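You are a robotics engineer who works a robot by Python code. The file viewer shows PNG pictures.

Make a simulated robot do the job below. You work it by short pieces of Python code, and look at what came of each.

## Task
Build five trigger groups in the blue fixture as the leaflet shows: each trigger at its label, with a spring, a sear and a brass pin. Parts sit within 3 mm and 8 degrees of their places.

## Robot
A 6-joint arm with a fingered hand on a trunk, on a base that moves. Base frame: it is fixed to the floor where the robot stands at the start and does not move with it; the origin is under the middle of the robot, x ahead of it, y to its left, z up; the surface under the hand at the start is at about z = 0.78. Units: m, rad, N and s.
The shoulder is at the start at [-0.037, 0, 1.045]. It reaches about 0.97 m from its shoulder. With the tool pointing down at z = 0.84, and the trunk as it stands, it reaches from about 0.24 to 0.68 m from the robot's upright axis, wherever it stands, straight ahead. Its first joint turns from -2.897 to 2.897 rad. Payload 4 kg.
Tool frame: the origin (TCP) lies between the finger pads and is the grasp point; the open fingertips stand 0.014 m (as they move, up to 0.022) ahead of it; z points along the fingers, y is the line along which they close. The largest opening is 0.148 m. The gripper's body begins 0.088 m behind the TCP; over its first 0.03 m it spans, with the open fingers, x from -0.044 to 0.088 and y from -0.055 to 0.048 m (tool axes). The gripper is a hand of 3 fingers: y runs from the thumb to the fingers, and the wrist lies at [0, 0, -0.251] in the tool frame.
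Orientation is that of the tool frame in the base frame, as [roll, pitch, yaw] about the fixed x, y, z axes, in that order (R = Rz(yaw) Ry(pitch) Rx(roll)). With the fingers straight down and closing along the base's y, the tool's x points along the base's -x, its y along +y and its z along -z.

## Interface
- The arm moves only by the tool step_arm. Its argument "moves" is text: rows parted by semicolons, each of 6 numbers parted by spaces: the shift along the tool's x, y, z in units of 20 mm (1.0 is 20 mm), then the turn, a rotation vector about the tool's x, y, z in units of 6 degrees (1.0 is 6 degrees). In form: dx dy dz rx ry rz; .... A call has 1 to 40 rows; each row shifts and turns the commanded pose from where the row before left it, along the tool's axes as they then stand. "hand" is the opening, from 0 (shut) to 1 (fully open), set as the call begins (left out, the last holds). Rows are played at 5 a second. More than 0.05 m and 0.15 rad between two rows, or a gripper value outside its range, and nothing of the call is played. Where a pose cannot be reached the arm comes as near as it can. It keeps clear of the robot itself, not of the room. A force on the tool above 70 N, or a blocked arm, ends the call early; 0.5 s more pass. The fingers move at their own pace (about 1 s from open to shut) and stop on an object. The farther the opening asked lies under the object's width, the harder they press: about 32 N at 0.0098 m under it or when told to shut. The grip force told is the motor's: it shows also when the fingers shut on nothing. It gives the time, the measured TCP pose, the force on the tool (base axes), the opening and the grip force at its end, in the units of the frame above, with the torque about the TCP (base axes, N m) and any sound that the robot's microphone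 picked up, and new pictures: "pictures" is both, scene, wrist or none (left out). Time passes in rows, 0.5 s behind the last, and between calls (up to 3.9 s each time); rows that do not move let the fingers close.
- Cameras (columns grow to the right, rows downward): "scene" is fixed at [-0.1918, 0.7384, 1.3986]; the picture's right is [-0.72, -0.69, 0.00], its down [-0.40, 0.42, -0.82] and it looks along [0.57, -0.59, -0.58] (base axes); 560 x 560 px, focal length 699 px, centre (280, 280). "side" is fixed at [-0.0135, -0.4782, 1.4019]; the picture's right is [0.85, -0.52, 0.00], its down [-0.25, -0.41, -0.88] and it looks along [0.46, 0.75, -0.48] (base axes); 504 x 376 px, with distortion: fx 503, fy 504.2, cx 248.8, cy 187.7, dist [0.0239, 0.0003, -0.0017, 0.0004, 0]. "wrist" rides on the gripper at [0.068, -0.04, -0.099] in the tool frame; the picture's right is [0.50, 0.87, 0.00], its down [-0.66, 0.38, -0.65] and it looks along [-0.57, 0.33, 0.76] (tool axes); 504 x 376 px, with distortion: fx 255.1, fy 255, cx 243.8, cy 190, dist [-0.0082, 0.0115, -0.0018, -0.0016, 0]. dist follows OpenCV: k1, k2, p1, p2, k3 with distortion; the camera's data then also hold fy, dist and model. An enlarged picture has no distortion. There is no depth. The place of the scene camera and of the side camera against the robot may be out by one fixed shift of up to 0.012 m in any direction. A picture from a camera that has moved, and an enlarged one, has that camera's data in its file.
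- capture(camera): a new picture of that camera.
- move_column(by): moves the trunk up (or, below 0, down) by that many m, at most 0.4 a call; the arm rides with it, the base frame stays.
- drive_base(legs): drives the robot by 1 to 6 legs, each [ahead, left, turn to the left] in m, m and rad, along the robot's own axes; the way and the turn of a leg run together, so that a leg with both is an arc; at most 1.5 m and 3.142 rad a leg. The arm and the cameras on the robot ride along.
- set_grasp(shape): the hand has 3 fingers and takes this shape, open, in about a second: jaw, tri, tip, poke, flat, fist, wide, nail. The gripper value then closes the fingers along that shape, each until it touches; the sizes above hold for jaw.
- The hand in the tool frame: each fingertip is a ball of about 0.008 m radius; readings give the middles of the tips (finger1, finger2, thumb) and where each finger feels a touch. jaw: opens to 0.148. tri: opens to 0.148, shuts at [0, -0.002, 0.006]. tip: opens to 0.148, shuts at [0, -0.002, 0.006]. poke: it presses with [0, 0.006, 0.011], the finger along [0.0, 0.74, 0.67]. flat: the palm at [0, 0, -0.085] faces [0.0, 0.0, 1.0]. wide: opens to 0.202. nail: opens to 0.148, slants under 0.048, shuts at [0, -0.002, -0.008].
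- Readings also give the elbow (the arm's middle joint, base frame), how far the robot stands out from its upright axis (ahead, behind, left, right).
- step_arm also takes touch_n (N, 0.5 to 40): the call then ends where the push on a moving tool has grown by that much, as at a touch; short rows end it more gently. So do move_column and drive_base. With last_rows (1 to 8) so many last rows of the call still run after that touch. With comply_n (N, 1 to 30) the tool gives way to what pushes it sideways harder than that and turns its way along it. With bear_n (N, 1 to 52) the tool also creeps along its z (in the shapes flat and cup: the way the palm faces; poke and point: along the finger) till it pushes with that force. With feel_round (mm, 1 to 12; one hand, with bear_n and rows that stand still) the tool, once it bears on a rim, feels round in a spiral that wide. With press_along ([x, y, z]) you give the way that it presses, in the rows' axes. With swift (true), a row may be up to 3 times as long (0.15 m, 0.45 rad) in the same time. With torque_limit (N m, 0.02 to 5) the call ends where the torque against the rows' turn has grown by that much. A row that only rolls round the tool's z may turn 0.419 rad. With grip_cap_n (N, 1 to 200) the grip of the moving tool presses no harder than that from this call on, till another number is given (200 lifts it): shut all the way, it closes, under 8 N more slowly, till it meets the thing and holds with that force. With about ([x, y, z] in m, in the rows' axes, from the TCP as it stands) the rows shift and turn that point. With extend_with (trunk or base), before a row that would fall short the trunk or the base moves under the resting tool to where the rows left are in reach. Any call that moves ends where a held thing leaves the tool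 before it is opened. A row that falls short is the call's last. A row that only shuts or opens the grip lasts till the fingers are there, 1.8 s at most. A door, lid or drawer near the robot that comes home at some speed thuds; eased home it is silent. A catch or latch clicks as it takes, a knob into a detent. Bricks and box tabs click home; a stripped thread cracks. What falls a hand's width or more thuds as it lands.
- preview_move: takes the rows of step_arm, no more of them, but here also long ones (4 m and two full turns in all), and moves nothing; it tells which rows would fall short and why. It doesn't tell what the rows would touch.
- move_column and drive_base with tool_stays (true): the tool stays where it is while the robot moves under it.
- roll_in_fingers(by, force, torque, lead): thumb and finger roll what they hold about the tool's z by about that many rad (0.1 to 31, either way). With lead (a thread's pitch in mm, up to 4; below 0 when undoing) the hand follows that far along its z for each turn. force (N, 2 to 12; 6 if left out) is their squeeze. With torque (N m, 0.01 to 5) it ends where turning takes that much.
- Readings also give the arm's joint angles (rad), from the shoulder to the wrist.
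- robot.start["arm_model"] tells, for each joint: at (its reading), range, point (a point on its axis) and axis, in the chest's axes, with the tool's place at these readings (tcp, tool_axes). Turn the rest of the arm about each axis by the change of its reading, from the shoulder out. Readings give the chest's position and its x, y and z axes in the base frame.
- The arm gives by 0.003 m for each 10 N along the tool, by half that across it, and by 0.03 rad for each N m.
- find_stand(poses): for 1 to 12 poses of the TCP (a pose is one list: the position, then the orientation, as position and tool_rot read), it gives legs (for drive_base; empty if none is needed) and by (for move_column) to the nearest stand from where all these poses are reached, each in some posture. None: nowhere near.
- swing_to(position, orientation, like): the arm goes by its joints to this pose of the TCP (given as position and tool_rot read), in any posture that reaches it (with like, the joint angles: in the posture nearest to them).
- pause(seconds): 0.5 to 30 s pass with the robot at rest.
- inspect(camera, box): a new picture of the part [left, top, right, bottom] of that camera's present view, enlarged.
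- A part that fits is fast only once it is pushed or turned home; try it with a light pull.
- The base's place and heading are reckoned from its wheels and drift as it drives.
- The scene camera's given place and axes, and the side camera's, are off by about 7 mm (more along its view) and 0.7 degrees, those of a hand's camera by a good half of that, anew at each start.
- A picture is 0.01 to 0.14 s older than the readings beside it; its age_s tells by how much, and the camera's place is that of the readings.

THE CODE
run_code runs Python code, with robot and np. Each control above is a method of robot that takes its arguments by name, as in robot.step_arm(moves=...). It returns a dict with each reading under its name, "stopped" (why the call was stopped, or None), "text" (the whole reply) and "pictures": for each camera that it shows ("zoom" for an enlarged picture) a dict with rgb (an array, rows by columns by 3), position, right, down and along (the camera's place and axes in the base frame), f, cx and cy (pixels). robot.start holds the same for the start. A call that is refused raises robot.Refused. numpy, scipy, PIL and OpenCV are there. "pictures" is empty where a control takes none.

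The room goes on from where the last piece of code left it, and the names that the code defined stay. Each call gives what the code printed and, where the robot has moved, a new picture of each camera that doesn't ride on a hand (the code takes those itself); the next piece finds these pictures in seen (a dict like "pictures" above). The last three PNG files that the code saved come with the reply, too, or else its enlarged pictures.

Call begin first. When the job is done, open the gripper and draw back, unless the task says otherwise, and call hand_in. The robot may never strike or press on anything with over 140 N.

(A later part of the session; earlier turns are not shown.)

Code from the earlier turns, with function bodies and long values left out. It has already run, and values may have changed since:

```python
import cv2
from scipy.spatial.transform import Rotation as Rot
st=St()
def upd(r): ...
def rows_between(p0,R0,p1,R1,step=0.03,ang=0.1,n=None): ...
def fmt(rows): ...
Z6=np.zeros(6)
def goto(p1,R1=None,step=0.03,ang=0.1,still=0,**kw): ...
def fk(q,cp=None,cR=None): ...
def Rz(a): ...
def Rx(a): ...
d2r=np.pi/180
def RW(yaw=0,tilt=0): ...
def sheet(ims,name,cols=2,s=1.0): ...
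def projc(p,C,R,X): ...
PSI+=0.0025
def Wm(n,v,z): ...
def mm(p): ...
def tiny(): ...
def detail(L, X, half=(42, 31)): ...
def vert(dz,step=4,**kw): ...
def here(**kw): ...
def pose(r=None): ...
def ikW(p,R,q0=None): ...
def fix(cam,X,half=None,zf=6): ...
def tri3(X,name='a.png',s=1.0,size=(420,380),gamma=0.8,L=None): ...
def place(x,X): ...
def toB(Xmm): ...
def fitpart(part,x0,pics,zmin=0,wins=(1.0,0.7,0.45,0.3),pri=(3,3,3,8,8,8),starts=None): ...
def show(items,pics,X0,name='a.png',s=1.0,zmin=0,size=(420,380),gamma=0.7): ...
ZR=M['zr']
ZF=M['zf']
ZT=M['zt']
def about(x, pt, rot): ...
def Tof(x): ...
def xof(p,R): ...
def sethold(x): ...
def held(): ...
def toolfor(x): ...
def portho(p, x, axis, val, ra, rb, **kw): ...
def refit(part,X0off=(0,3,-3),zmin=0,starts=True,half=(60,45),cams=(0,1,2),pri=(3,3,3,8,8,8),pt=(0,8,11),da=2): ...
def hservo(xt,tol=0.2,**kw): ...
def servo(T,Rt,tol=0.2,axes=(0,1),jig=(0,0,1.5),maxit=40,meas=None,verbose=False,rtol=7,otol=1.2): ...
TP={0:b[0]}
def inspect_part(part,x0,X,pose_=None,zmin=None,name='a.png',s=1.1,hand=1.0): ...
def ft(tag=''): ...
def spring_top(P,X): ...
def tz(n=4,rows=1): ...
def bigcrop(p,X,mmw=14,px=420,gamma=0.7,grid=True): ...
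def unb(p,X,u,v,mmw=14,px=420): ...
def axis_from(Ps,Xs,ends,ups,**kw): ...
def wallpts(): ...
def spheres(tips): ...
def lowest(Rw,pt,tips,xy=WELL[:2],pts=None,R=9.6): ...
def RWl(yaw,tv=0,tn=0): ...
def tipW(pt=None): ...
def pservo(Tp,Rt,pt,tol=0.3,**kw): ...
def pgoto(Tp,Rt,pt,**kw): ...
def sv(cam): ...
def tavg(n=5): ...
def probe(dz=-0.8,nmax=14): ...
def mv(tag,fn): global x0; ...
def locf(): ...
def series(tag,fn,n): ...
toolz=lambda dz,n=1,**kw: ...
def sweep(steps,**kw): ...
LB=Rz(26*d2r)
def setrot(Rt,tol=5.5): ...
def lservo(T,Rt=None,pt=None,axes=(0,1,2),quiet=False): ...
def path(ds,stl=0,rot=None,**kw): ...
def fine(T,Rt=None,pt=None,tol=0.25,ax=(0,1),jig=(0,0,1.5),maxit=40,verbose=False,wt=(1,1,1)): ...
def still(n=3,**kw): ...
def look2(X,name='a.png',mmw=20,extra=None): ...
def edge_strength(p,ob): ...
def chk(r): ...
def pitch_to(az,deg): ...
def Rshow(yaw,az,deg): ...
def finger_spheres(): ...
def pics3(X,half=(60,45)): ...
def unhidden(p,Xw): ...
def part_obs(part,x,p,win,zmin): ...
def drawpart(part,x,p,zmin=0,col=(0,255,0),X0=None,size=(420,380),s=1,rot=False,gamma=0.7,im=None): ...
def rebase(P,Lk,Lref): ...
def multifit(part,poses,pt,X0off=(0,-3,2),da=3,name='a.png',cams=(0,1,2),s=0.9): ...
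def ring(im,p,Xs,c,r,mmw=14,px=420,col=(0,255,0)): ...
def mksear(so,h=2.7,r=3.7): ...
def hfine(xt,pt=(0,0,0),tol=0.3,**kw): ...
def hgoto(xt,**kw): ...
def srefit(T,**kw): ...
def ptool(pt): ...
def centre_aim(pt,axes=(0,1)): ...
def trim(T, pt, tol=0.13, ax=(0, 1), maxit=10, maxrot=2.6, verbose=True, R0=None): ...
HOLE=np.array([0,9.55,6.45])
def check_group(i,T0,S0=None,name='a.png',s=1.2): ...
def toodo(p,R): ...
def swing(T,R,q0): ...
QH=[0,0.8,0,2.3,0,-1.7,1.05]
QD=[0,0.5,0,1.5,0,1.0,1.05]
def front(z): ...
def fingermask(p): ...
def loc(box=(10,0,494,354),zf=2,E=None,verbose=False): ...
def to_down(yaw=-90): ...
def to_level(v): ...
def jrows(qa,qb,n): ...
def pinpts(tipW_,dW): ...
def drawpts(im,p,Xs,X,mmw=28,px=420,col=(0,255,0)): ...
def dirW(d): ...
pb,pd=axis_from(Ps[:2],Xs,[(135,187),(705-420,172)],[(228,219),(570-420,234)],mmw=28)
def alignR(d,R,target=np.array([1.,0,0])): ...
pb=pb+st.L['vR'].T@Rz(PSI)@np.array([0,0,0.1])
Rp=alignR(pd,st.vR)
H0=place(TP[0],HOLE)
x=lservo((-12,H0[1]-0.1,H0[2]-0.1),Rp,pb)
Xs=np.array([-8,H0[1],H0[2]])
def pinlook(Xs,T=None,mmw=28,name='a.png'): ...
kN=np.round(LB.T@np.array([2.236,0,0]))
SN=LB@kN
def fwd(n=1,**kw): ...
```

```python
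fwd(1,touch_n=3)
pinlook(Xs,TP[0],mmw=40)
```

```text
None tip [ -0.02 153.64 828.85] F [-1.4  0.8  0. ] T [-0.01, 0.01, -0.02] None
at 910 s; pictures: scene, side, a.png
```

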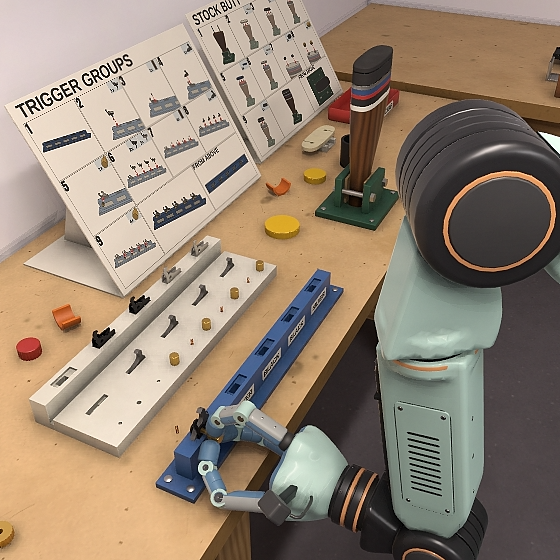

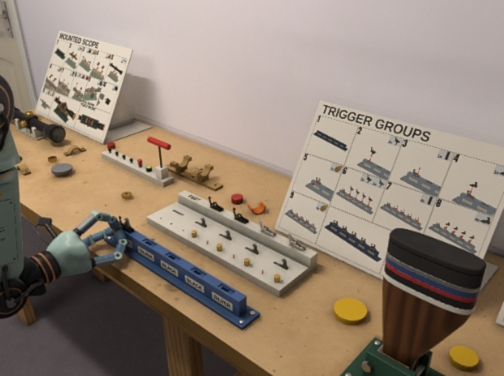

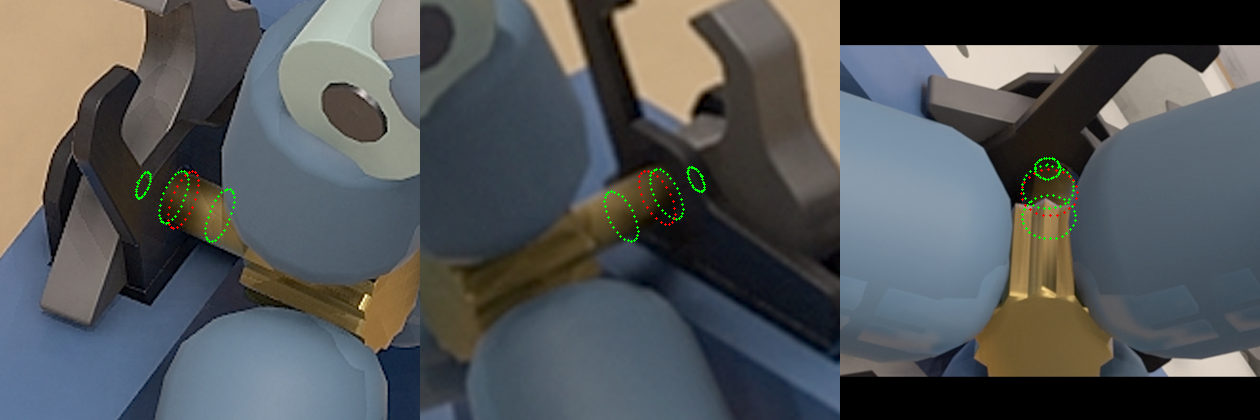

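```python
fwd(1,touch_n=4);print(tavg(4))
pinlook(Xs,TP[0],mmw=40)
```

```text
None tip [  1.51 153.65 828.88] F [-1.6 -0.9 -0.2] T [-0.02, 0.0, 0.02] None
tips r [12.2 11.  12.4] z [-8.8 -8.7 -9.2] w 0.0105 gf 4.9 F [-1.9 -0.5 -0.5] touch [[6.4, 1.9, -9.2], [-5.0, 3.0, -9.1], [0.0, -5.9, -8.9]]
[array([ 6.45 ,  1.875, -9.225]), array([-5.   ,  2.975, -9.15 ]), array([ 0.   , -5.85 , -8.925])]
at 913 s; pictures: scene, side, a.png
```

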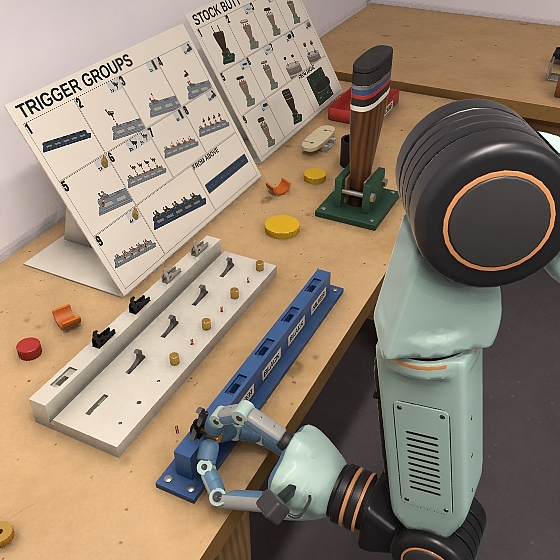

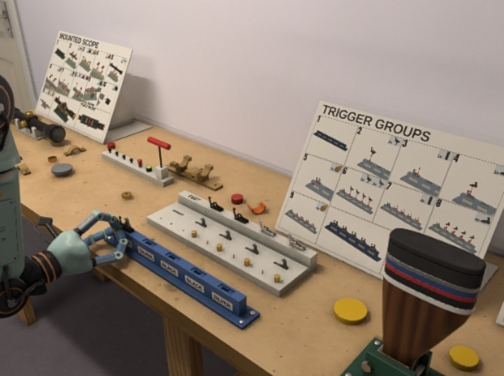

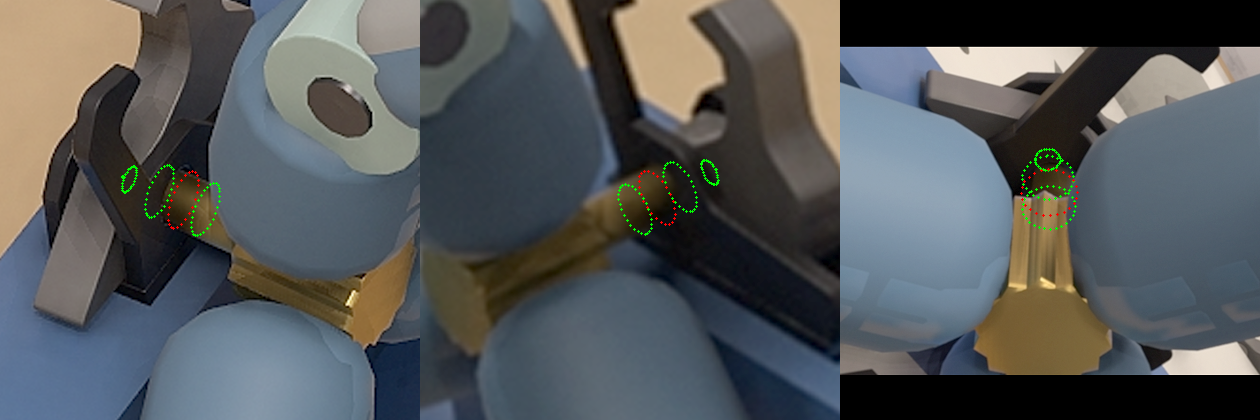

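```python
fwd(1,touch_n=4);print(mm(st.L['vp']));tavg(3)
pinlook(Xs,TP[0],mmw=40)
```

```text
None tip [  3.81 153.66 828.94] F [-2.  -0.3 -0.3] T [0.01, 0.01, 0.02] None
[-12.40933473 153.80769265 828.92091752]
tips r [12.8 11.1 12.4] z [-8.4 -9.1 -9.2] w 0.0096 gf 5.2 F [-2.5 -0.2 -0.3] touch [[5.9, 2.2, -8.8], [-5.5, 3.0, -8.9], [0.1, -5.9, -8.9]]
at 916 s; pictures: scene, side, a.png
```

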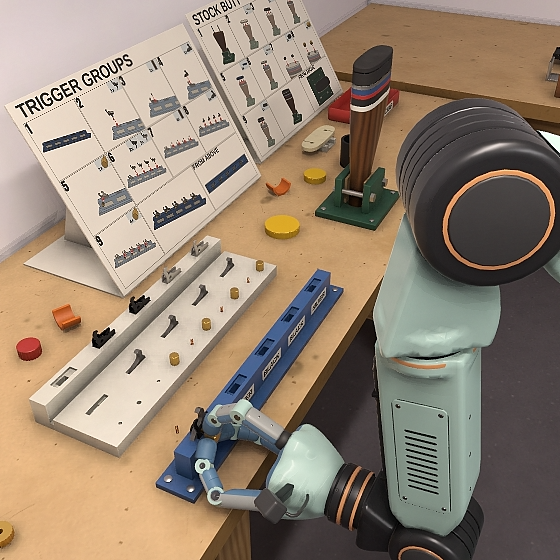

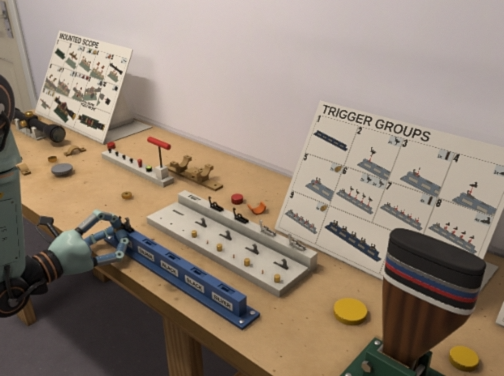

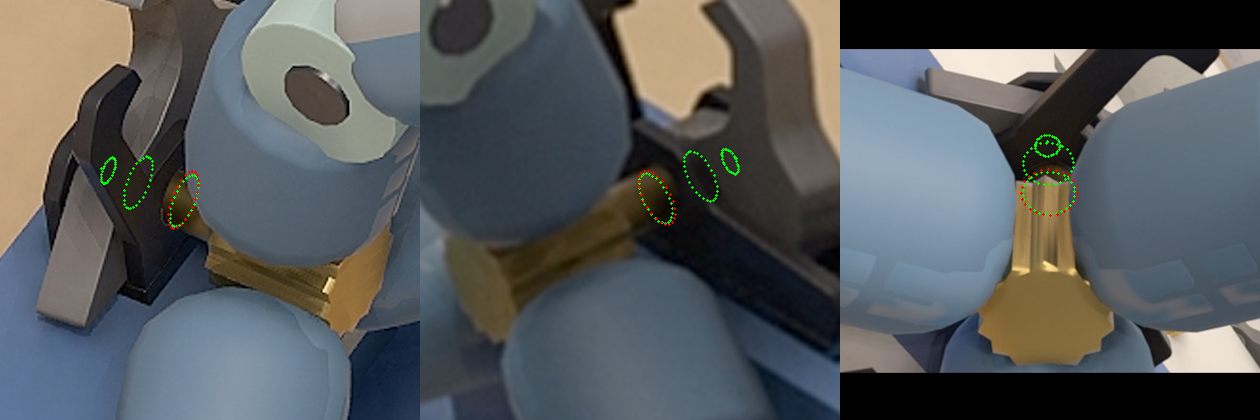

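```python
still(4,hand=0.13)
path([-SN]*7,stl=1);print(here())
still(6,hand=0.0,grip_cap_n=5);print(here(),st.r['fingertips'])
Xs=np.array([-12,H0[1],H0[2]])
tri3(Xs,'a.png',s=1.0)
```

```text
[-26.69118945 154.04785666 829.19497463]
[-26.75702052 154.02878775 829.22330225] [[0.0063, 0.0047, -0.0072], [-0.0047, 0.0038, -0.0074], [-0.0005, -0.0077, -0.0068]]
at 921 s; pictures: scene, side, a.png
```

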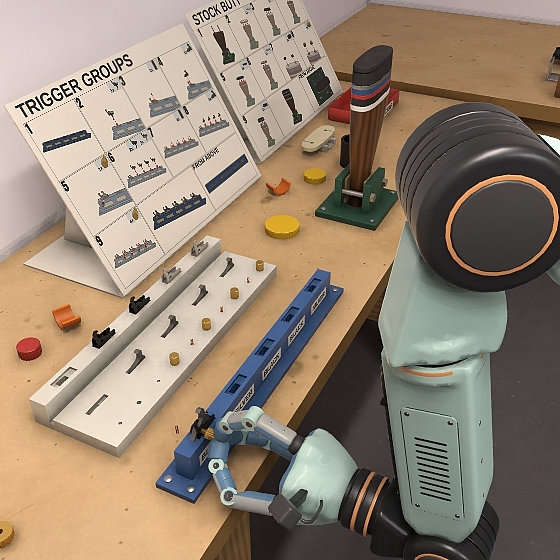

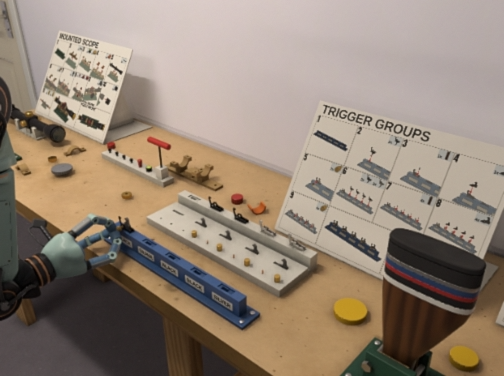

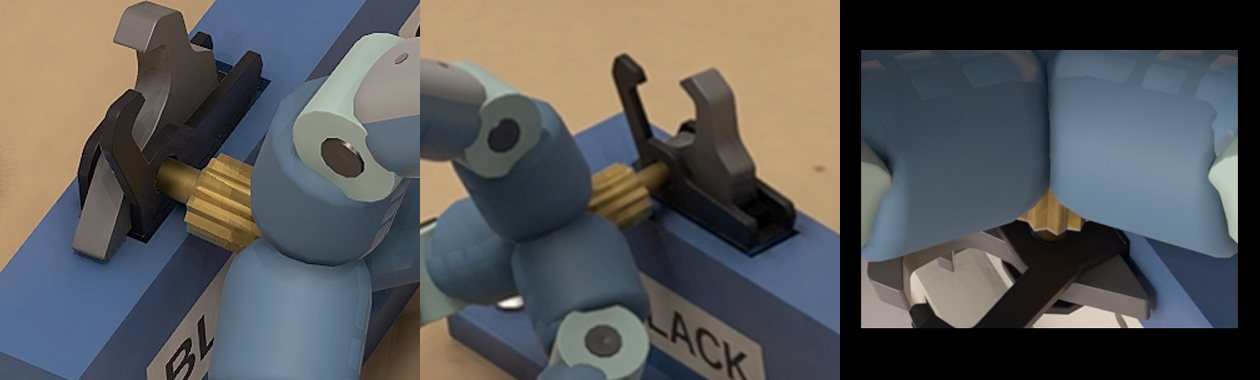

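```python
def push(n=1,tn=5):
    for i in range(n):
        r=path([SN/2,SN/2],stl=4,touch_n=tn);x=here()
        print(r['stopped'],'tcp',x.round(2),'F',(Rz(PSI).T@np.array(r['force'])).round(1),[l for l in r['text'].split('\n') if 'sound' in l or 'click' in l],r['touch'])
        if r['stopped']: break
push(3)
tri3(Xs,'a.png',s=1.0)
```

```text
Traceback (most recent call last):
  File "code121", line 6, in <module>
    push(3)
    ~~~~^^^
  File "code121", line 4, in push
    print(r['stopped'],'tcp',x.round(2),'F',(Rz(PSI).T@np.array(r['force'])).round(1),[l for l in r['text'].split('\n') if 'sound' in l or 'click' in l],r['touch'])
                                                                                                                                                         ~^^^^^^^^^
KeyError: 'touch'
at 922 s; pictures: scene, side, 3970_zoom.png, 3971_zoom.png, 3972_zoom.png
```

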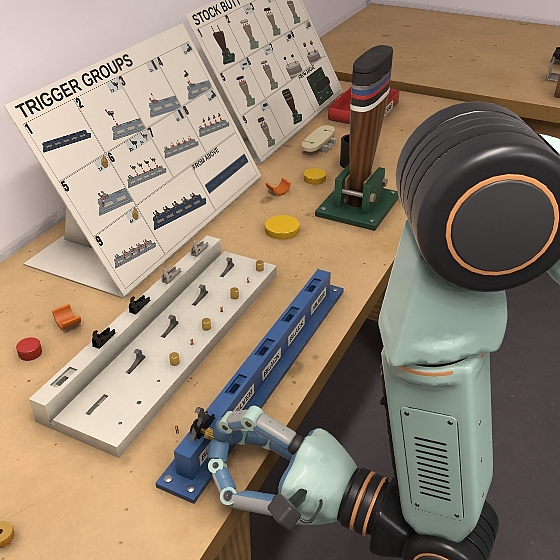

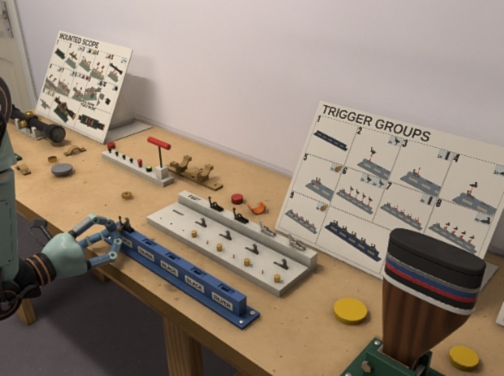

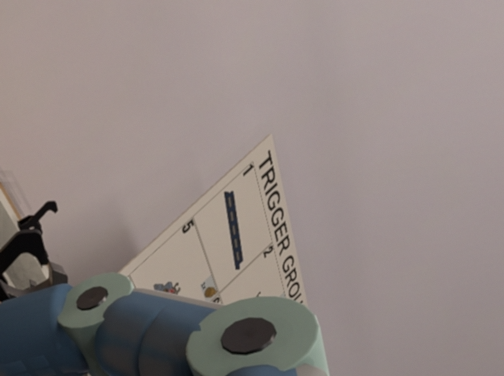

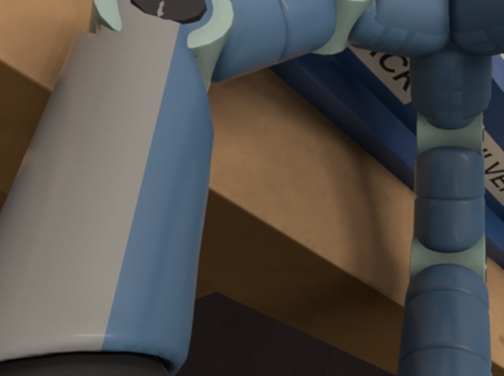

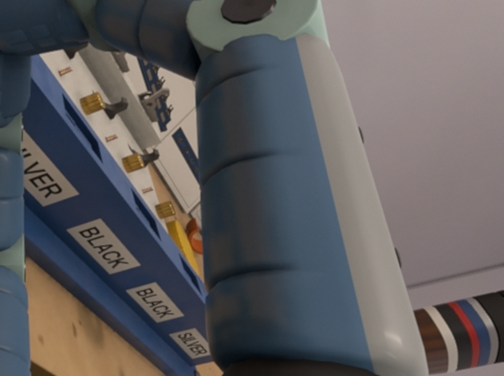

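```python
def push(n=1,tn=5):
    for i in range(n):
        r=path([SN/2,SN/2],stl=4,touch_n=tn);x=here()
        print(r['stopped'],'tcp',x.round(2),'F',(Rz(PSI).T@np.array(r['force'])).round(1),[l for l in r['text'].split('\n') if 'sound' in l or 'click' in l or 'heard' in l],r.get('touch'))
        if r['stopped']: break
push(2)
tri3(Xs,'a.png',s=1.0)
```

```text
None tcp [-24.38 153.95 829.87] F [-4.1 -0.9  0.5] [] None
None tcp [-23.72 153.57 829.9 ] F [-7.3 -0.4  0.1] [] None
at 925 s; pictures: scene, side, a.png
```

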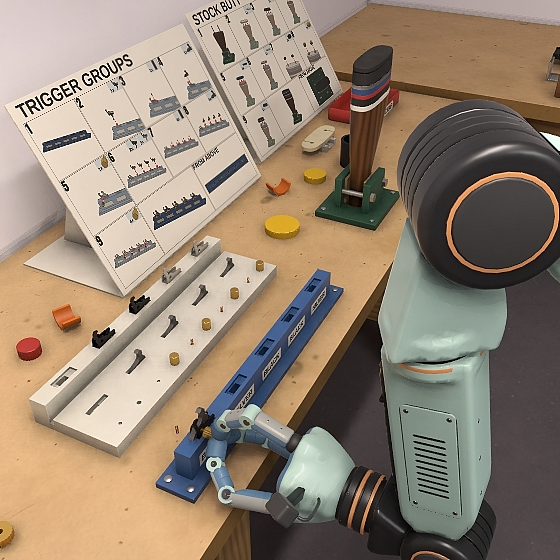

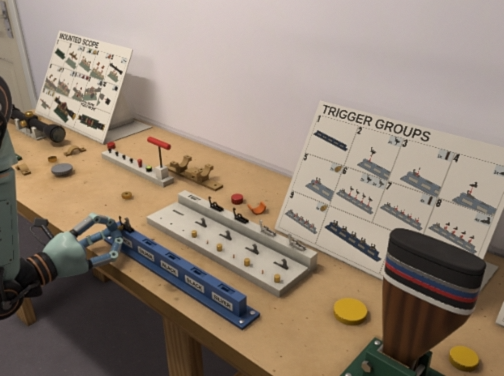

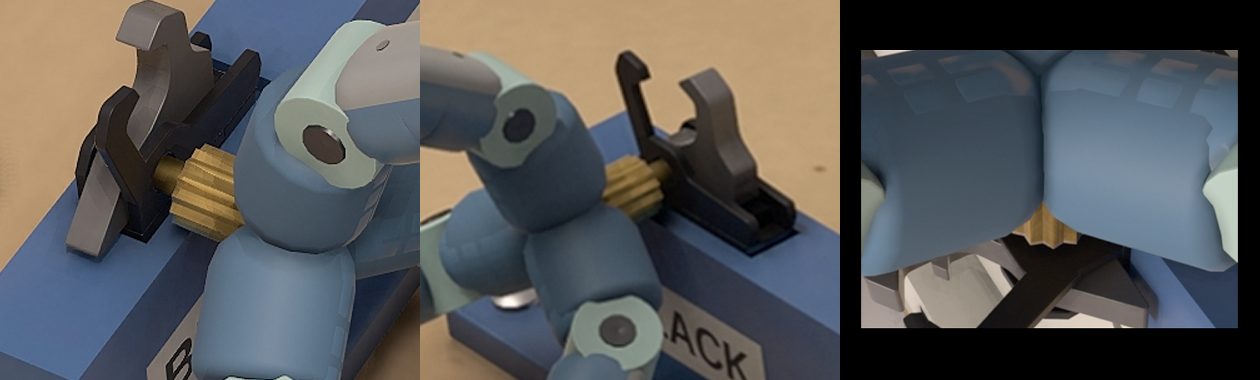

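```python
path([-SN]*6,stl=2);print(here())
def PINW(face,vv,zz,L=13):
    t=np.linspace(0,2*np.pi,28,endpoint=False)
    return np.vstack([np.c_[np.full(28,n_),vv+6*np.cos(t),zz+6*np.sin(t)] for n_ in (face,face-L)])
Xs=np.array([-8,H0[1],H0[2]])
Ps=[fix('scene',Xs),fix('side',Xs)]
ims=[bigcrop(p,Xs,40,600,grid=False) for p in Ps]
t=np.linspace(0,2*np.pi,24,endpoint=False)
for im,p in zip(ims,Ps):
    drawpts(im,p,Xs,PINW(-8,H0[1],H0[2]),40,600)
    drawpts(im,p,Xs,np.array([place(TP[0],np.array(HOLE)+[-5.2,2.7*np.cos(a),2.7*np.sin(a)]) for a in t]),40,600,col=(255,0,0))
sheet(ims,'a.png',2)
```

```text
[-33.09553007 153.6541478  830.12096905]
at 927 s; pictures: scene, side, a.png
```

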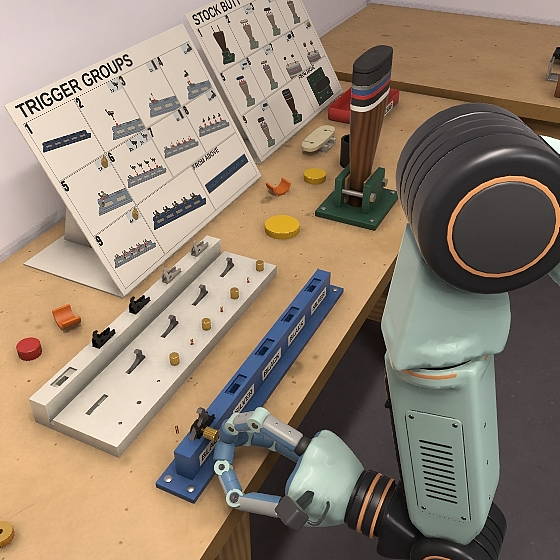

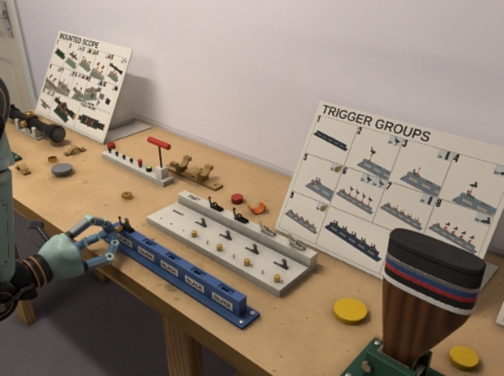

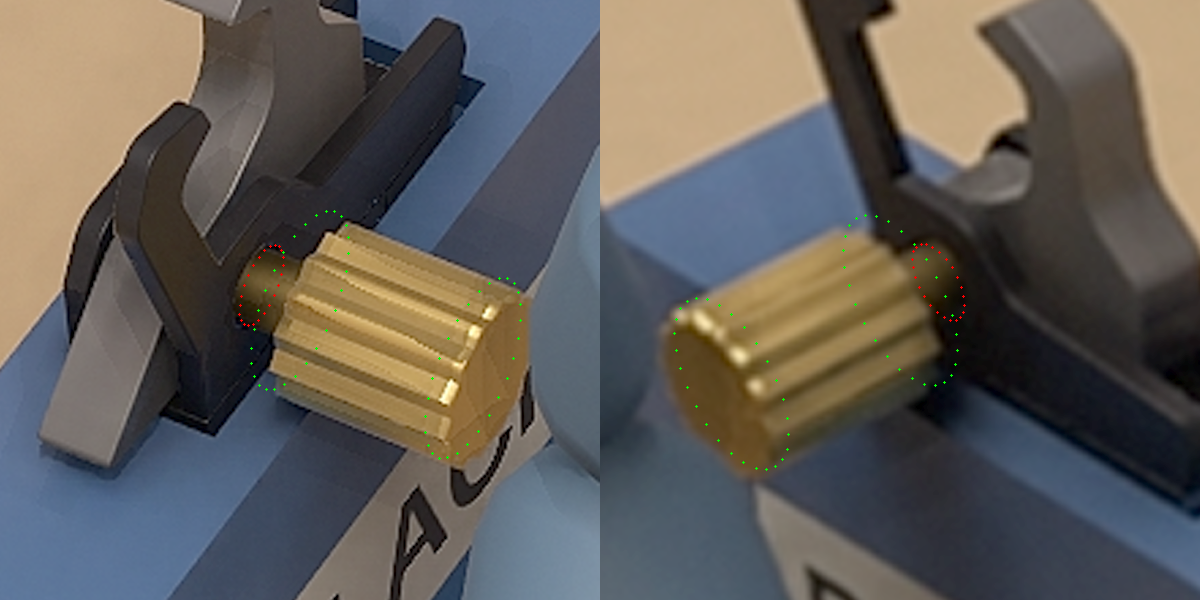

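```python
x=lservo((-27.5,H0[1],H0[2]-0.1));print(x)
push(4,tn=12)
tri3(Xs,'a.png',s=1.0)
```

```text
lservo err [-0.02 -0.12 -0.05] 
[-27.48078639 153.77973188 828.95822763]
None tcp [-25.46 153.09 828.8 ] F [-0.6  0.6 -0.1] [] None
None tcp [-24.25 153.15 828.88] F [-2.3 -0.1 -0.7] [] None
None tcp [-23.5  153.49 828.97] F [-7.6 -0.5  0.9] [] None
None tcp [-21.28 153.4  829.03] F [-5.6  0.  -0.3] [] None
at 935 s; pictures: scene, side, a.png
```

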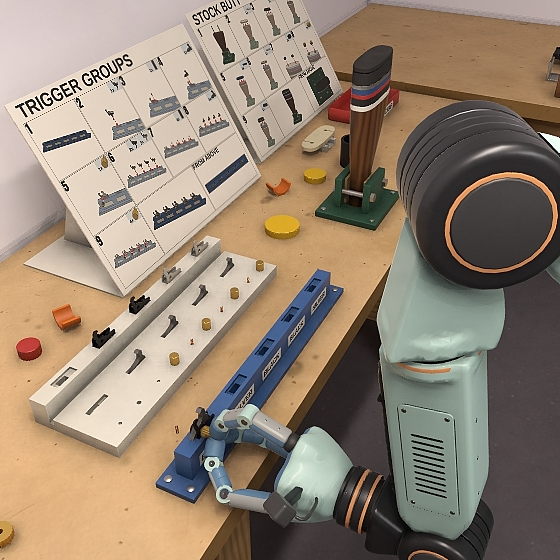

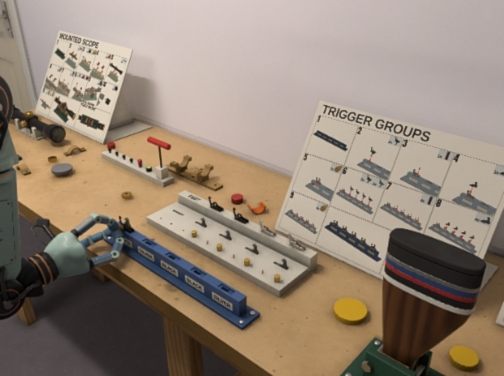

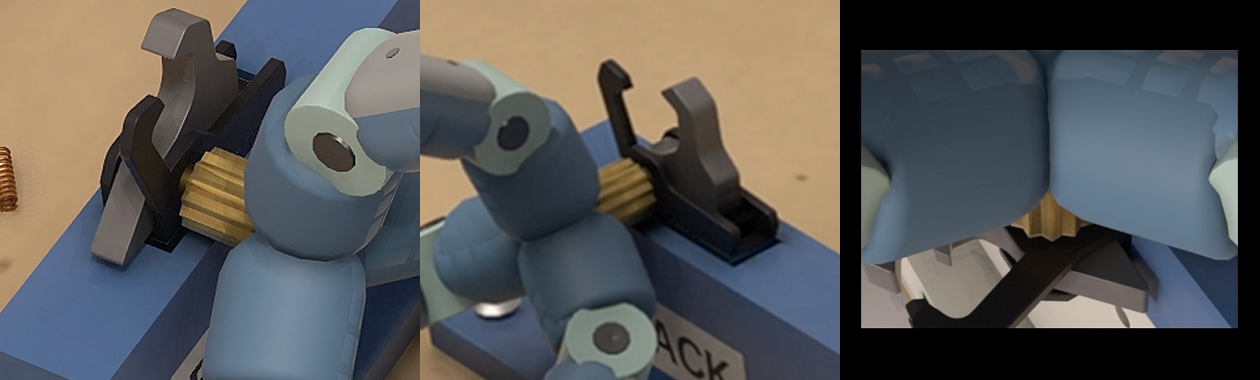

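```python
push(1,tn=6)
if abs((Rz(PSI).T@np.array(st.r['force']))[0])<8.5: push(1,tn=6)
tri3(Xs,'a.png',s=1.0)
```

```text
None tcp [-19.53 153.37 829.07] F [-4.3 -0.4  0. ] ['heard: snap'] None
None tcp [-19.14 153.26 829.43] F [-10.   -0.3  -0.2] [] [None, [-0.0024, 0.0002, -0.0031], None]
at 938 s; pictures: scene, side, a.png
```

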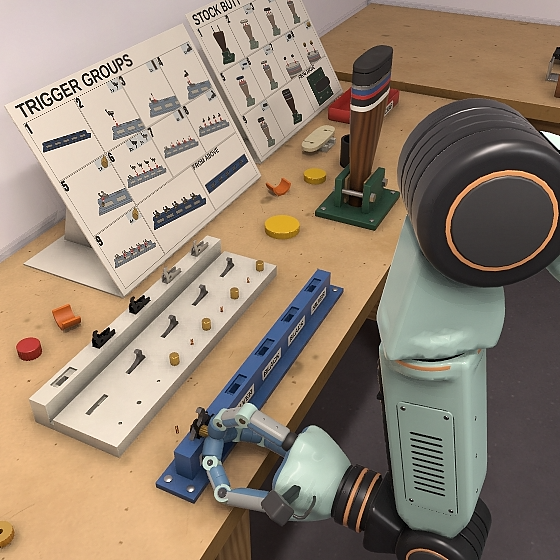

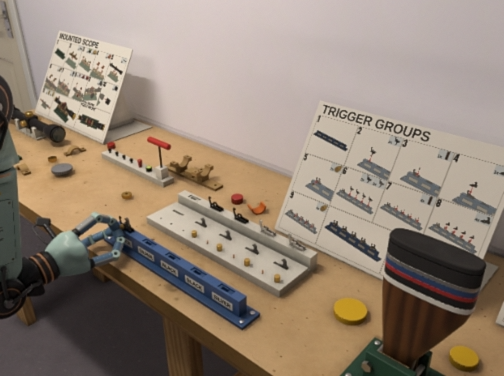

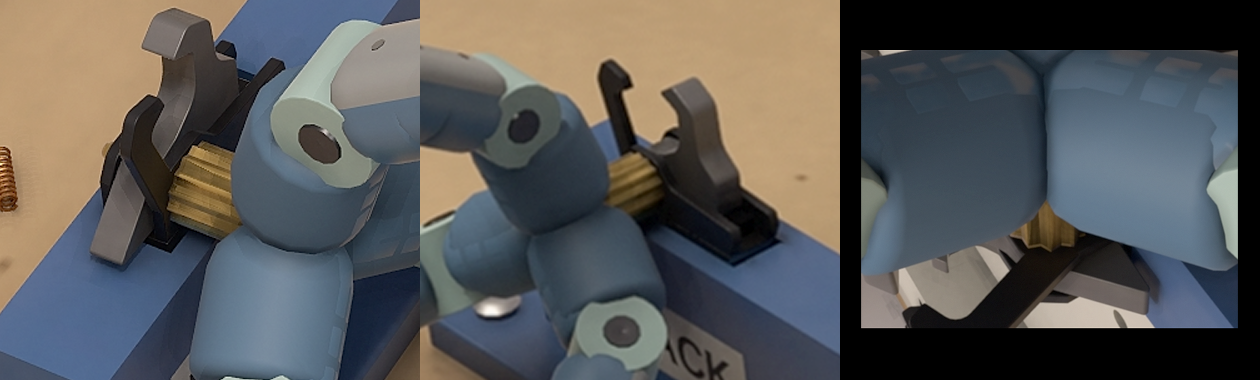

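```python
path([-SN]*5,stl=1);path([-2*SN]*5,stl=1);print(here())
Xs=np.array([-6,H0[1],H0[2]])
Ps=[fix('scene',Xs),fix('side',Xs)]
ims=[bigcrop(p,Xs,50,600,grid=False) for p in Ps]
for im,p in zip(ims,Ps):
    drawpts(im,p,Xs,PINW(-5.0,H0[1],H0[2]),50,600)
sheet(ims,'a.png',2)
```

```text
[-47.85151318 153.20879747 829.91417313]
at 940 s; pictures: scene, side, a.png
```

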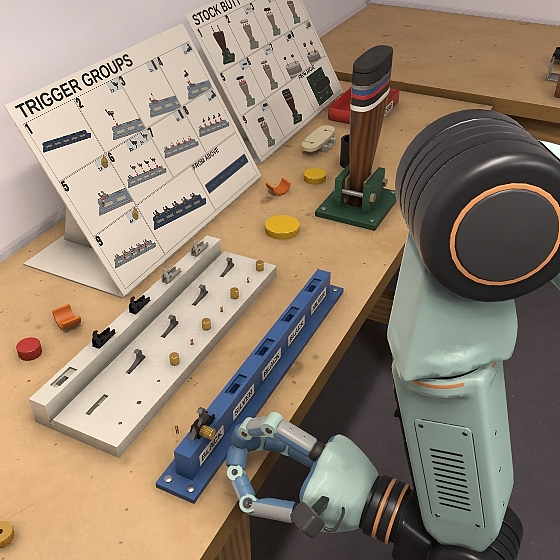

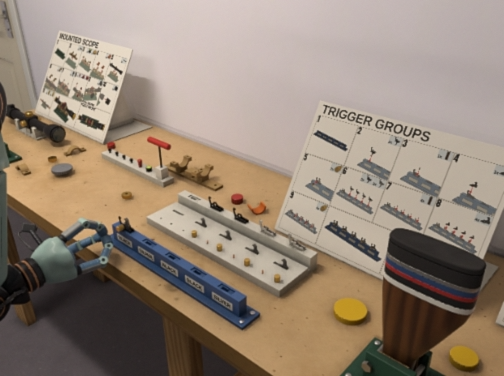

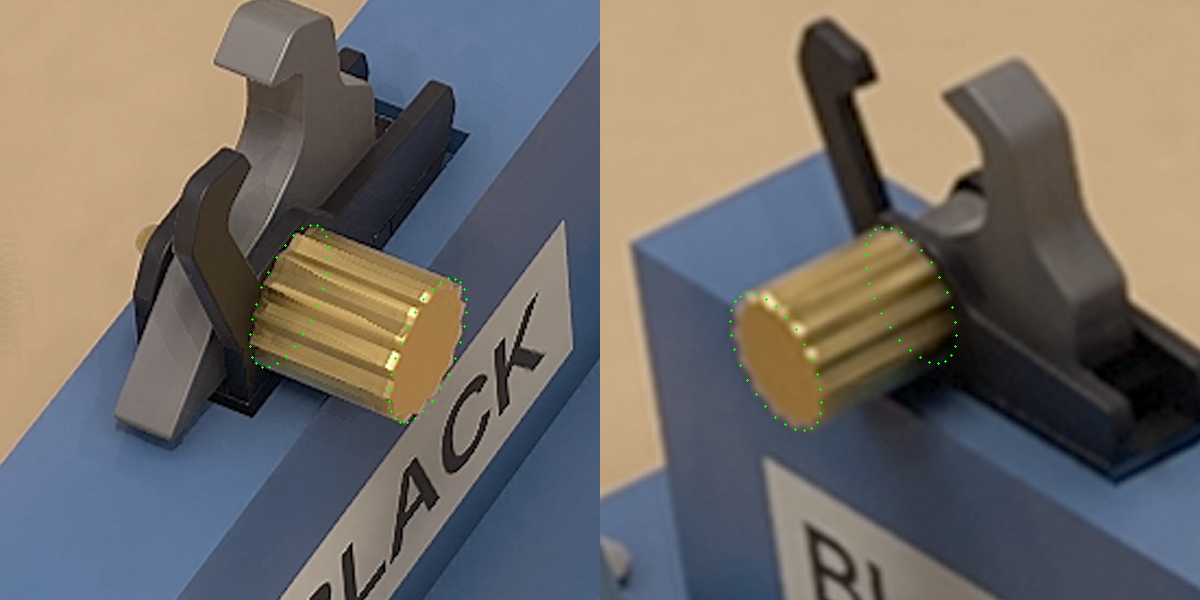

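```python
def plane_pose(n_,z_,tilt):
    # pose in the arm's own plane (J1=J5=0) nearest to W (n_,*,z_), yaw as RW(-150)
    q,e=ikW(Wm(n_,-3,z_),RW(-150,tilt),QH if tilt>45 else QD);q=q.copy();q[0]=0;q[4]=0;q[6]=1.059
    return q
def tilt_rows(qa,qb,n=20):
    pa,Ra,_=fk(qa);pb2,Rb2,_=fk(qb);return rows_between(pa,Ra,pb2,Rb2,n=n)
def in_plane(q):
    # steer the joints J1 and J5 to zero at about the pose of q
    pt,Rt,_=fk(q);r=goto(pt,Rt,step=0.015,ang=0.08,still=1)
    for i in range(3):
        qn=np.array(st.r['joint angles'])
        if abs(qn[0])<0.004 and abs(qn[4])<0.006: break
        q2=qn.copy();q2[0]=0;q2[4]=0;pa,Ra,_=fk(qn);pb2,Rb2,_=fk(q2)
        r=upd(robot.step_arm(moves=fmt(rows_between(pa,Ra,pb2,Rb2,n=1)+[Z6])))
    return r
def cross_to(qb):
    qa=np.array(st.r['joint angles']);qa[0]=0;qa[4]=0;qb=qb.copy();qb[6]=qa[6]
    for n in (20,21,19,18,22,16):
        rows=tilt_rows(qa,qb,n);pv=robot.preview_move(moves=fmt(rows))['text']
        if 'every row' in pv: break
    else: raise RuntimeError(pv)
    r=upd(robot.step_arm(moves=fmt(rows)));st.vR=None;print('crossed',n,r['stopped'],r['joint angles'],mm(pose()[0]).round(1));return r
def to_down(yaw=-90):
    p_,R_=pose();x=mm(p_)
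    if x[0]>-45: goto(Wm(-45,x[1],x[2]),step=0.005)
    goto(Wm(min(x[0],-45),x[1],900),step=0.015)
    in_plane(plane_pose(-30,930,90));cross_to(plane_pose(0,960,0));return goto(Wm(0,0,950),RW(yaw),ang=0.12)
def to_level(v):
    in_plane(plane_pose(0,960,0));chk(cross_to(plane_pose(-30,930,90)));return chk(goto(Wm(-50,v,890),RW(-150,90),step=0.012))
print(plane_pose(-30,930,90),plane_pose(0,960,0))
to_down(-90);print(st.r['joint angles'],here())
tiny()
```

```text
[ 0.          0.62645177  0.          2.4856404   0.         -1.72241792  1.059     ] [0.         0.40542034 0.         1.46513533 0.         1.08990144 1.059     ]
crossed 20 None [-0.002, 0.4, 0.0, 1.47, 0.002, 1.089, 1.065] [ -1.   -0.5 959.9]
[-0.005, 0.417, 0.0, 1.47, -0.005, 1.073, 0.017] [  2.05070285   0.38484764 950.87922053]
at 952 s; pictures: scene, side, t.png
```

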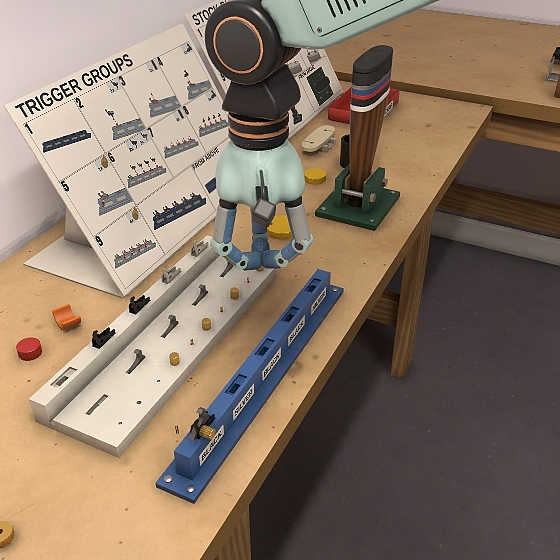

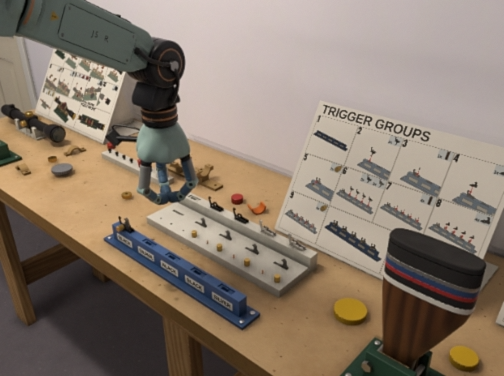

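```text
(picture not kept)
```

```python
def hand_spheres(T,R,shape,r):
    S=[];Z=np.array([0,0,1.]);Rw=Rz(PSI).T@R
    for az in (30,150,270):
        u=np.array([np.cos(az*d2r),np.sin(az*d2r),0])
        if shape=='tip': ch=[((r+2.5)*u+7.2*Z,9.6),((r+10)*u-5*Z,10.5),((r+12.6)*u-11.3*Z,10),((0.6*r+33.3)*u-40*Z,11.5),(36*u-95*Z,12)]
        else: ch=[((r+2.5)*u-8.5*Z,9),((r+15)*u-10*Z,10),((r+22)*u-14*Z,10),((0.6*r+39)*u-45*Z,11.5),(36*u-95*Z,12)]
        for (a,ra),(b_,rb) in zip(ch[:-1],ch[1:]):
            for s in np.linspace(0,1,int(np.linalg.norm(b_-a)/3)+2): S.append(np.r_[np.array(T)+Rw@(a*(1-s)+b_*s),ra*(1-s)+rb*s])
    return np.array(S)
BOX={'block':(-10,10,-183.4,186.7,770,ZF),'plate':(-24,24,-206,206,770,786),'tray':(83,173,-198,192,770,ZT),'rail':(173,209,-198,192,770,ZR),'g0':(-18,10,127,172,ZF,ZF+13),'g0h':(-5.5,3.5,140,168,ZF,ZF+29)}
def clear(S,boxes=BOX):
    out={}
    for k,b_ in boxes.items():
        lo=np.array(b_[0::2]);hi=np.array(b_[1::2]);d=np.linalg.norm(np.maximum(0,np.maximum(lo-S[:,:3],S[:,:3]-hi)),axis=1)-S[:,3];out[k]=round(d.min(),1)
    return out
for yaw in range(-120,1,15):
    R=RW(yaw);az=[round(np.degrees(np.arctan2(*( (Rz(PSI).T@R@np.array([np.cos(a*d2r),np.sin(a*d2r),0]))[[1,0]] )))) for a in (30,150,270)]
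    print(yaw,az,[min(clear(hand_spheres((n_,v_,795.7),R,'tip',8.4)).values()) for n_,v_ in ((47.5,129),(49,150),(51,175),(53,200))],clear(hand_spheres((47.5,129,795.7),R,'tip',8.4)))
X=(47.5,129,780);ims=look2(X,None,40)
for im,p in zip(ims,st.Ps): drawpts(im,p,X,np.array([[45,132.5,780],[52,124.3,780]]),40)
sheet(ims,'a.png',2)
```

```text
-120 [30, -90, 150] [np.float64(-7.2), np.float64(-5.7), np.float64(3.0), np.float64(8.4)] {'block': np.float64(-1.0), 'plate': np.float64(3.7), 'tray': np.float64(9.5), 'rail': np.float64(82.8), 'g0': np.float64(-7.2), 'g0h': np.float64(-0.7)}
-105 [45, -75, 165] [np.float64(-11.0), np.float64(-9.5), np.float64(-0.9), np.float64(7.1)] {'block': np.float64(-3.9), 'plate': np.float64(2.5), 'tray': np.float64(12.4), 'rail': np.float64(88.7), 'g0': np.float64(-11.0), 'g0h': np.float64(-4.5)}
-90 [60, -60, -180] [np.float64(-11.2), np.float64(-10.8), np.float64(-7.5), np.float64(6.1)] {'block': np.float64(-4.8), 'plate': np.float64(2.1), 'tray': np.float64(16.1), 'rail': np.float64(96.5), 'g0': np.float64(-11.2), 'g0h': np.float64(0.9)}
-75 [75, -45, -165] [np.float64(-3.9), np.float64(-9.5), np.float64(-7.5), np.float64(1.5)] {'block': np.float64(-3.9), 'plate': np.float64(2.5), 'tray': np.float64(12.4), 'rail': np.float64(88.7), 'g0': np.float64(-3.6), 'g0h': np.float64(10.5)}
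-60 [90, -30, -150] [np.float64(-1.0), np.float64(-5.7), np.float64(-3.7), np.float64(1.7)] {'block': np.float64(-1.0), 'plate': np.float64(3.7), 'tray': np.float64(9.5), 'rail': np.float64(82.8), 'g0': np.float64(5.9), 'g0h': np.float64(20.3)}
-45 [105, -15, -135] [np.float64(3.6), np.float64(1.1), np.float64(2.4), np.float64(2.8)] {'block': np.float64(3.6), 'plate': np.float64(5.6), 'tray': np.float64(7.7), 'rail': np.float64(79.0), 'g0': np.float64(14.4), 'g0h': np.float64(22.6)}
-30 [120, 0, -120] [np.float64(6.8), np.float64(5.6), np.float64(3.7), np.float64(4.2)] {'block': np.float64(10.3), 'plate': np.float64(8.2), 'tray': np.float64(7.1), 'rail': np.float64(77.7), 'g0': np.float64(6.8), 'g0h': np.float64(13.3)}
-15 [135, 15, -105] [np.float64(-1.1), np.float64(1.4), np.float64(4.3), np.float64(7.7)] {'block': np.float64(3.6), 'plate': np.float64(5.6), 'tray': np.float64(7.7), 'rail': np.float64(79.0), 'g0': np.float64(-1.1), 'g0h': np.float64(5.4)}
0 [150, 30, -90] [np.float64(-7.2), np.float64(-5.7), np.float64(3.0), np.float64(8.4)] {'block': np.float64(-1.0), 'plate': np.float64(3.7), 'tray': np.float64(9.5), 'rail': np.float64(82.8), 'g0': np.float64(-7.2), 'g0h': np.float64(-0.7)}
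at 952 s; pictures: a.png
```

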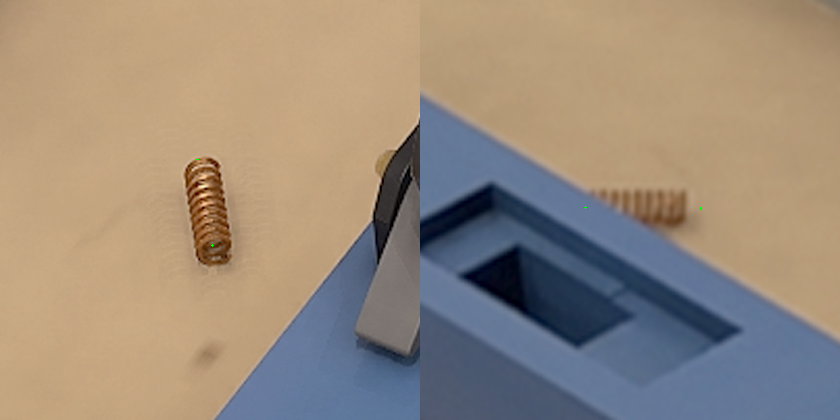

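```python
BOX['g0']=(-18,5.8,127,172,ZF,ZF+13);BOX['g0p']=(0,10,151,156.5,826,832)
for tl in (0,4,8):
  for yaw in (-30,-15,0):
    R=Rz(PSI)@RWl(yaw,-tl,0);Rw=Rz(PSI).T@R
    print(tl,yaw,Rw[:,2].round(2),[float(min(clear(hand_spheres(np.array([n_,v_,779.4])-Rw[:,2]*16.3,R,'tip',8.4)).values())) for n_,v_ in ((48.5,128.4),(51,135),(52,150),(52,175),(52,200))])
upd(robot.set_grasp(shape='tip'));still(6,hand=0.0,grip_cap_n=4);print(st.r['fingertips'])
goto(Wm(50,129,880),RW(-30),ang=0.12,still=2);print(here())
X=np.array([48.5,128.4,780]);tri3(X,'a.png',s=1.5)
```

```text
0 -30 [ 0.  0. -1.] [6.1, 3.7, 2.8, 2.8, 5.0]
0 -15 [ 0.  0. -1.] [0.5, 3.9, 3.4, 3.4, 8.3]
0 0 [ 0.  0. -1.] [-4.2, -2.9, 1.5, 3.8, 7.6]
4 -30 [-0.07 -0.   -1.  ] [4.1, 1.8, 0.9, 0.9, 3.5]
4 -15 [-0.07 -0.   -1.  ] [4.8, 2.4, 1.5, 1.5, 7.1]
4 0 [-0.07 -0.   -1.  ] [0.0, 1.7, 3.3, 3.3, 8.9]
8 -30 [-0.14 -0.   -0.99] [2.1, -0.1, -1.0, -1.0, 1.9]
8 -15 [-0.14 -0.   -0.99] [2.7, 0.5, -0.4, -0.4, 6.0]
8 0 [-0.14 -0.   -0.99] [4.4, 2.4, 1.5, 1.5, 10.2]
[[0.0066, 0.003, 0.0068], [-0.0058, 0.0022, 0.0077], [-0.0008, -0.0434, 0.0062]]
[ 51.48633609 129.69879912 880.95052436]
at 962 s; pictures: scene, side, a.png
```

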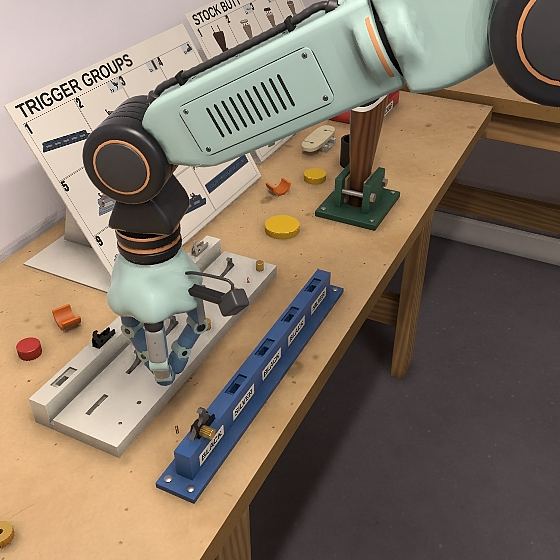

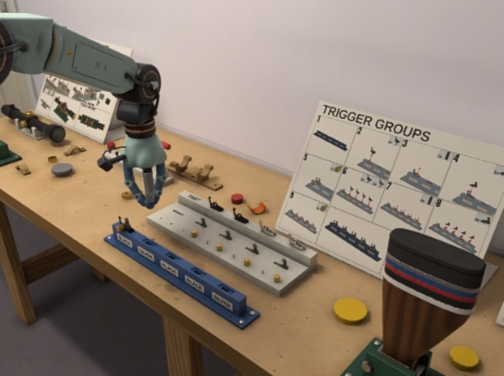

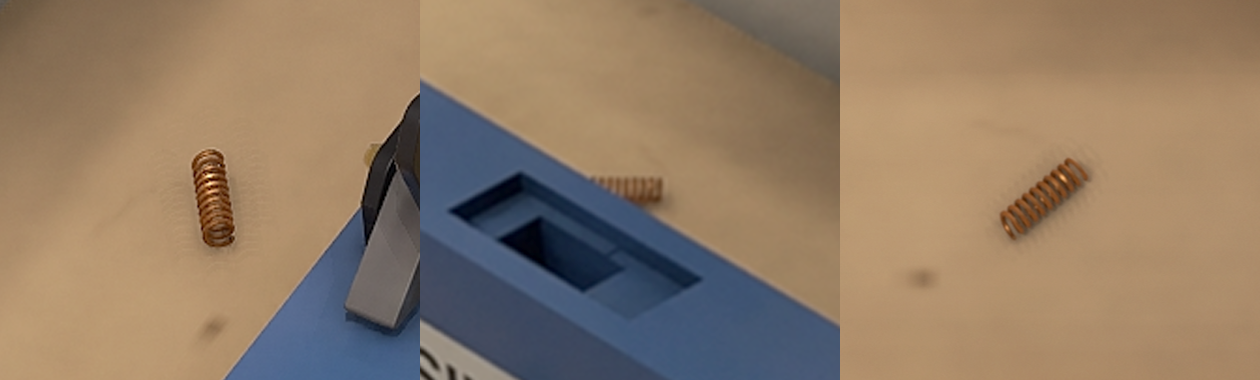

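```python
def findspring(p,X,z=None,half=14,ppmm=12,dbg=None):
    # top view on the plane through the spring's axis, copper pixels -> centre and azimuth
    z=X[2] if z is None else z
    g=np.arange(-half,half,1/ppmm);N,V=np.meshgrid(X[0]-g,X[1]-g,indexing='ij')
    P=np.c_[N.ravel(),V.ravel(),np.full(N.size,z)];uv=projc(p,p['C'],p['R'],toB(P)).astype(np.float32)
    im=cv2.remap(p['rgb'],uv[:,0].reshape(N.shape),uv[:,1].reshape(N.shape),cv2.INTER_LINEAR)
    f=cv2.GaussianBlur(im.astype(np.float32),(0,0),3)+1
    m=((f[...,0]/f[...,1]>1.5)&(f[...,0]/f[...,2]>2.2)&(f[...,0]>40)).astype(np.uint8)
    m=cv2.morphologyEx(m,cv2.MORPH_CLOSE,np.ones((9,9),np.uint8))
    nl,lab,stats,cen=cv2.connectedComponentsWithStats(m)
    if nl<2: return None,im
    k=1+np.argmax(stats[1:,4]);pts=np.c_[N[lab==k],V[lab==k]];c=pts.mean(0);w,vv=np.linalg.eigh(np.cov((pts-c).T));d=vv[:,1]*np.sign(vv[0,1])
    s_=(pts-c)@d;o=(pts-c)@[-d[1],d[0]]
    im=im.copy();cv2.drawContours(im,cv2.findContours((lab==k).astype(np.uint8),cv2.RETR_EXTERNAL,cv2.CHAIN_APPROX_NONE)[0],-1,(0,255,0),1)
    return dict(c=c.round(2),az=round(float(np.degrees(np.arctan2(d[1],d[0]))),1),L=round(float(np.ptp(s_)),1),W=round(float(np.ptp(o)),1)),im
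res=[findspring(p,(48.5,128.4,780.05)) for p in st.pics];print([r_[0] for r_ in res]);sheet([r_[1] for r_ in res],'a.png',3)
goto(Wm(49,104,815),RW(-30),step=0.012,touch_n=3);x=lservo((49,104,799),RW(-30));print(clear(finger_spheres()))
for i in range(7):
    r=vert(-1,stl=3,touch_n=2);x=here();F=Rz(PSI).T@np.array(r['force']);print(x.round(2),F.round(1),r['stopped'])
    if F[2]>1.2 or r['stopped']: break
vert(6)
```

```text
[{'c': array([ 47.58, 129.29]), 'az': -50.7, 'L': 13.3, 'W': 3.4}, {'c': array([ 49.03, 126.2 ]), 'az': -85.1, 'L': 5.1, 'W': 4.3}, {'c': array([ 47.62, 129.12]), 'az': -50.5, 'L': 11.3, 'W': 3.3}]
lservo err [0.14 0.29 0.16] [ 1.4 -2.2 -2.4]
{'block': np.float64(13.0), 'plate': np.float64(11.2), 'tray': np.float64(9.1), 'rail': np.float64(79.0), 'g0': np.float64(12.9), 'g0h': np.float64(15.3), 'g0p': np.float64(14.6)}
[ 48.87 103.68 797.74] [ 0.8  0.3 -0.1] None
[ 48.81 102.44 796.9 ] [0.1 0.1 0. ] None
[ 48.86 103.71 796.05] [ 0.6 -0.9  0.3] stopped in row 3: the force on the tool changed by as much as was asked; the commanded pose now lies on the row's line, as far along as the tool got
at 973 s; pictures: scene, side, a.png
```

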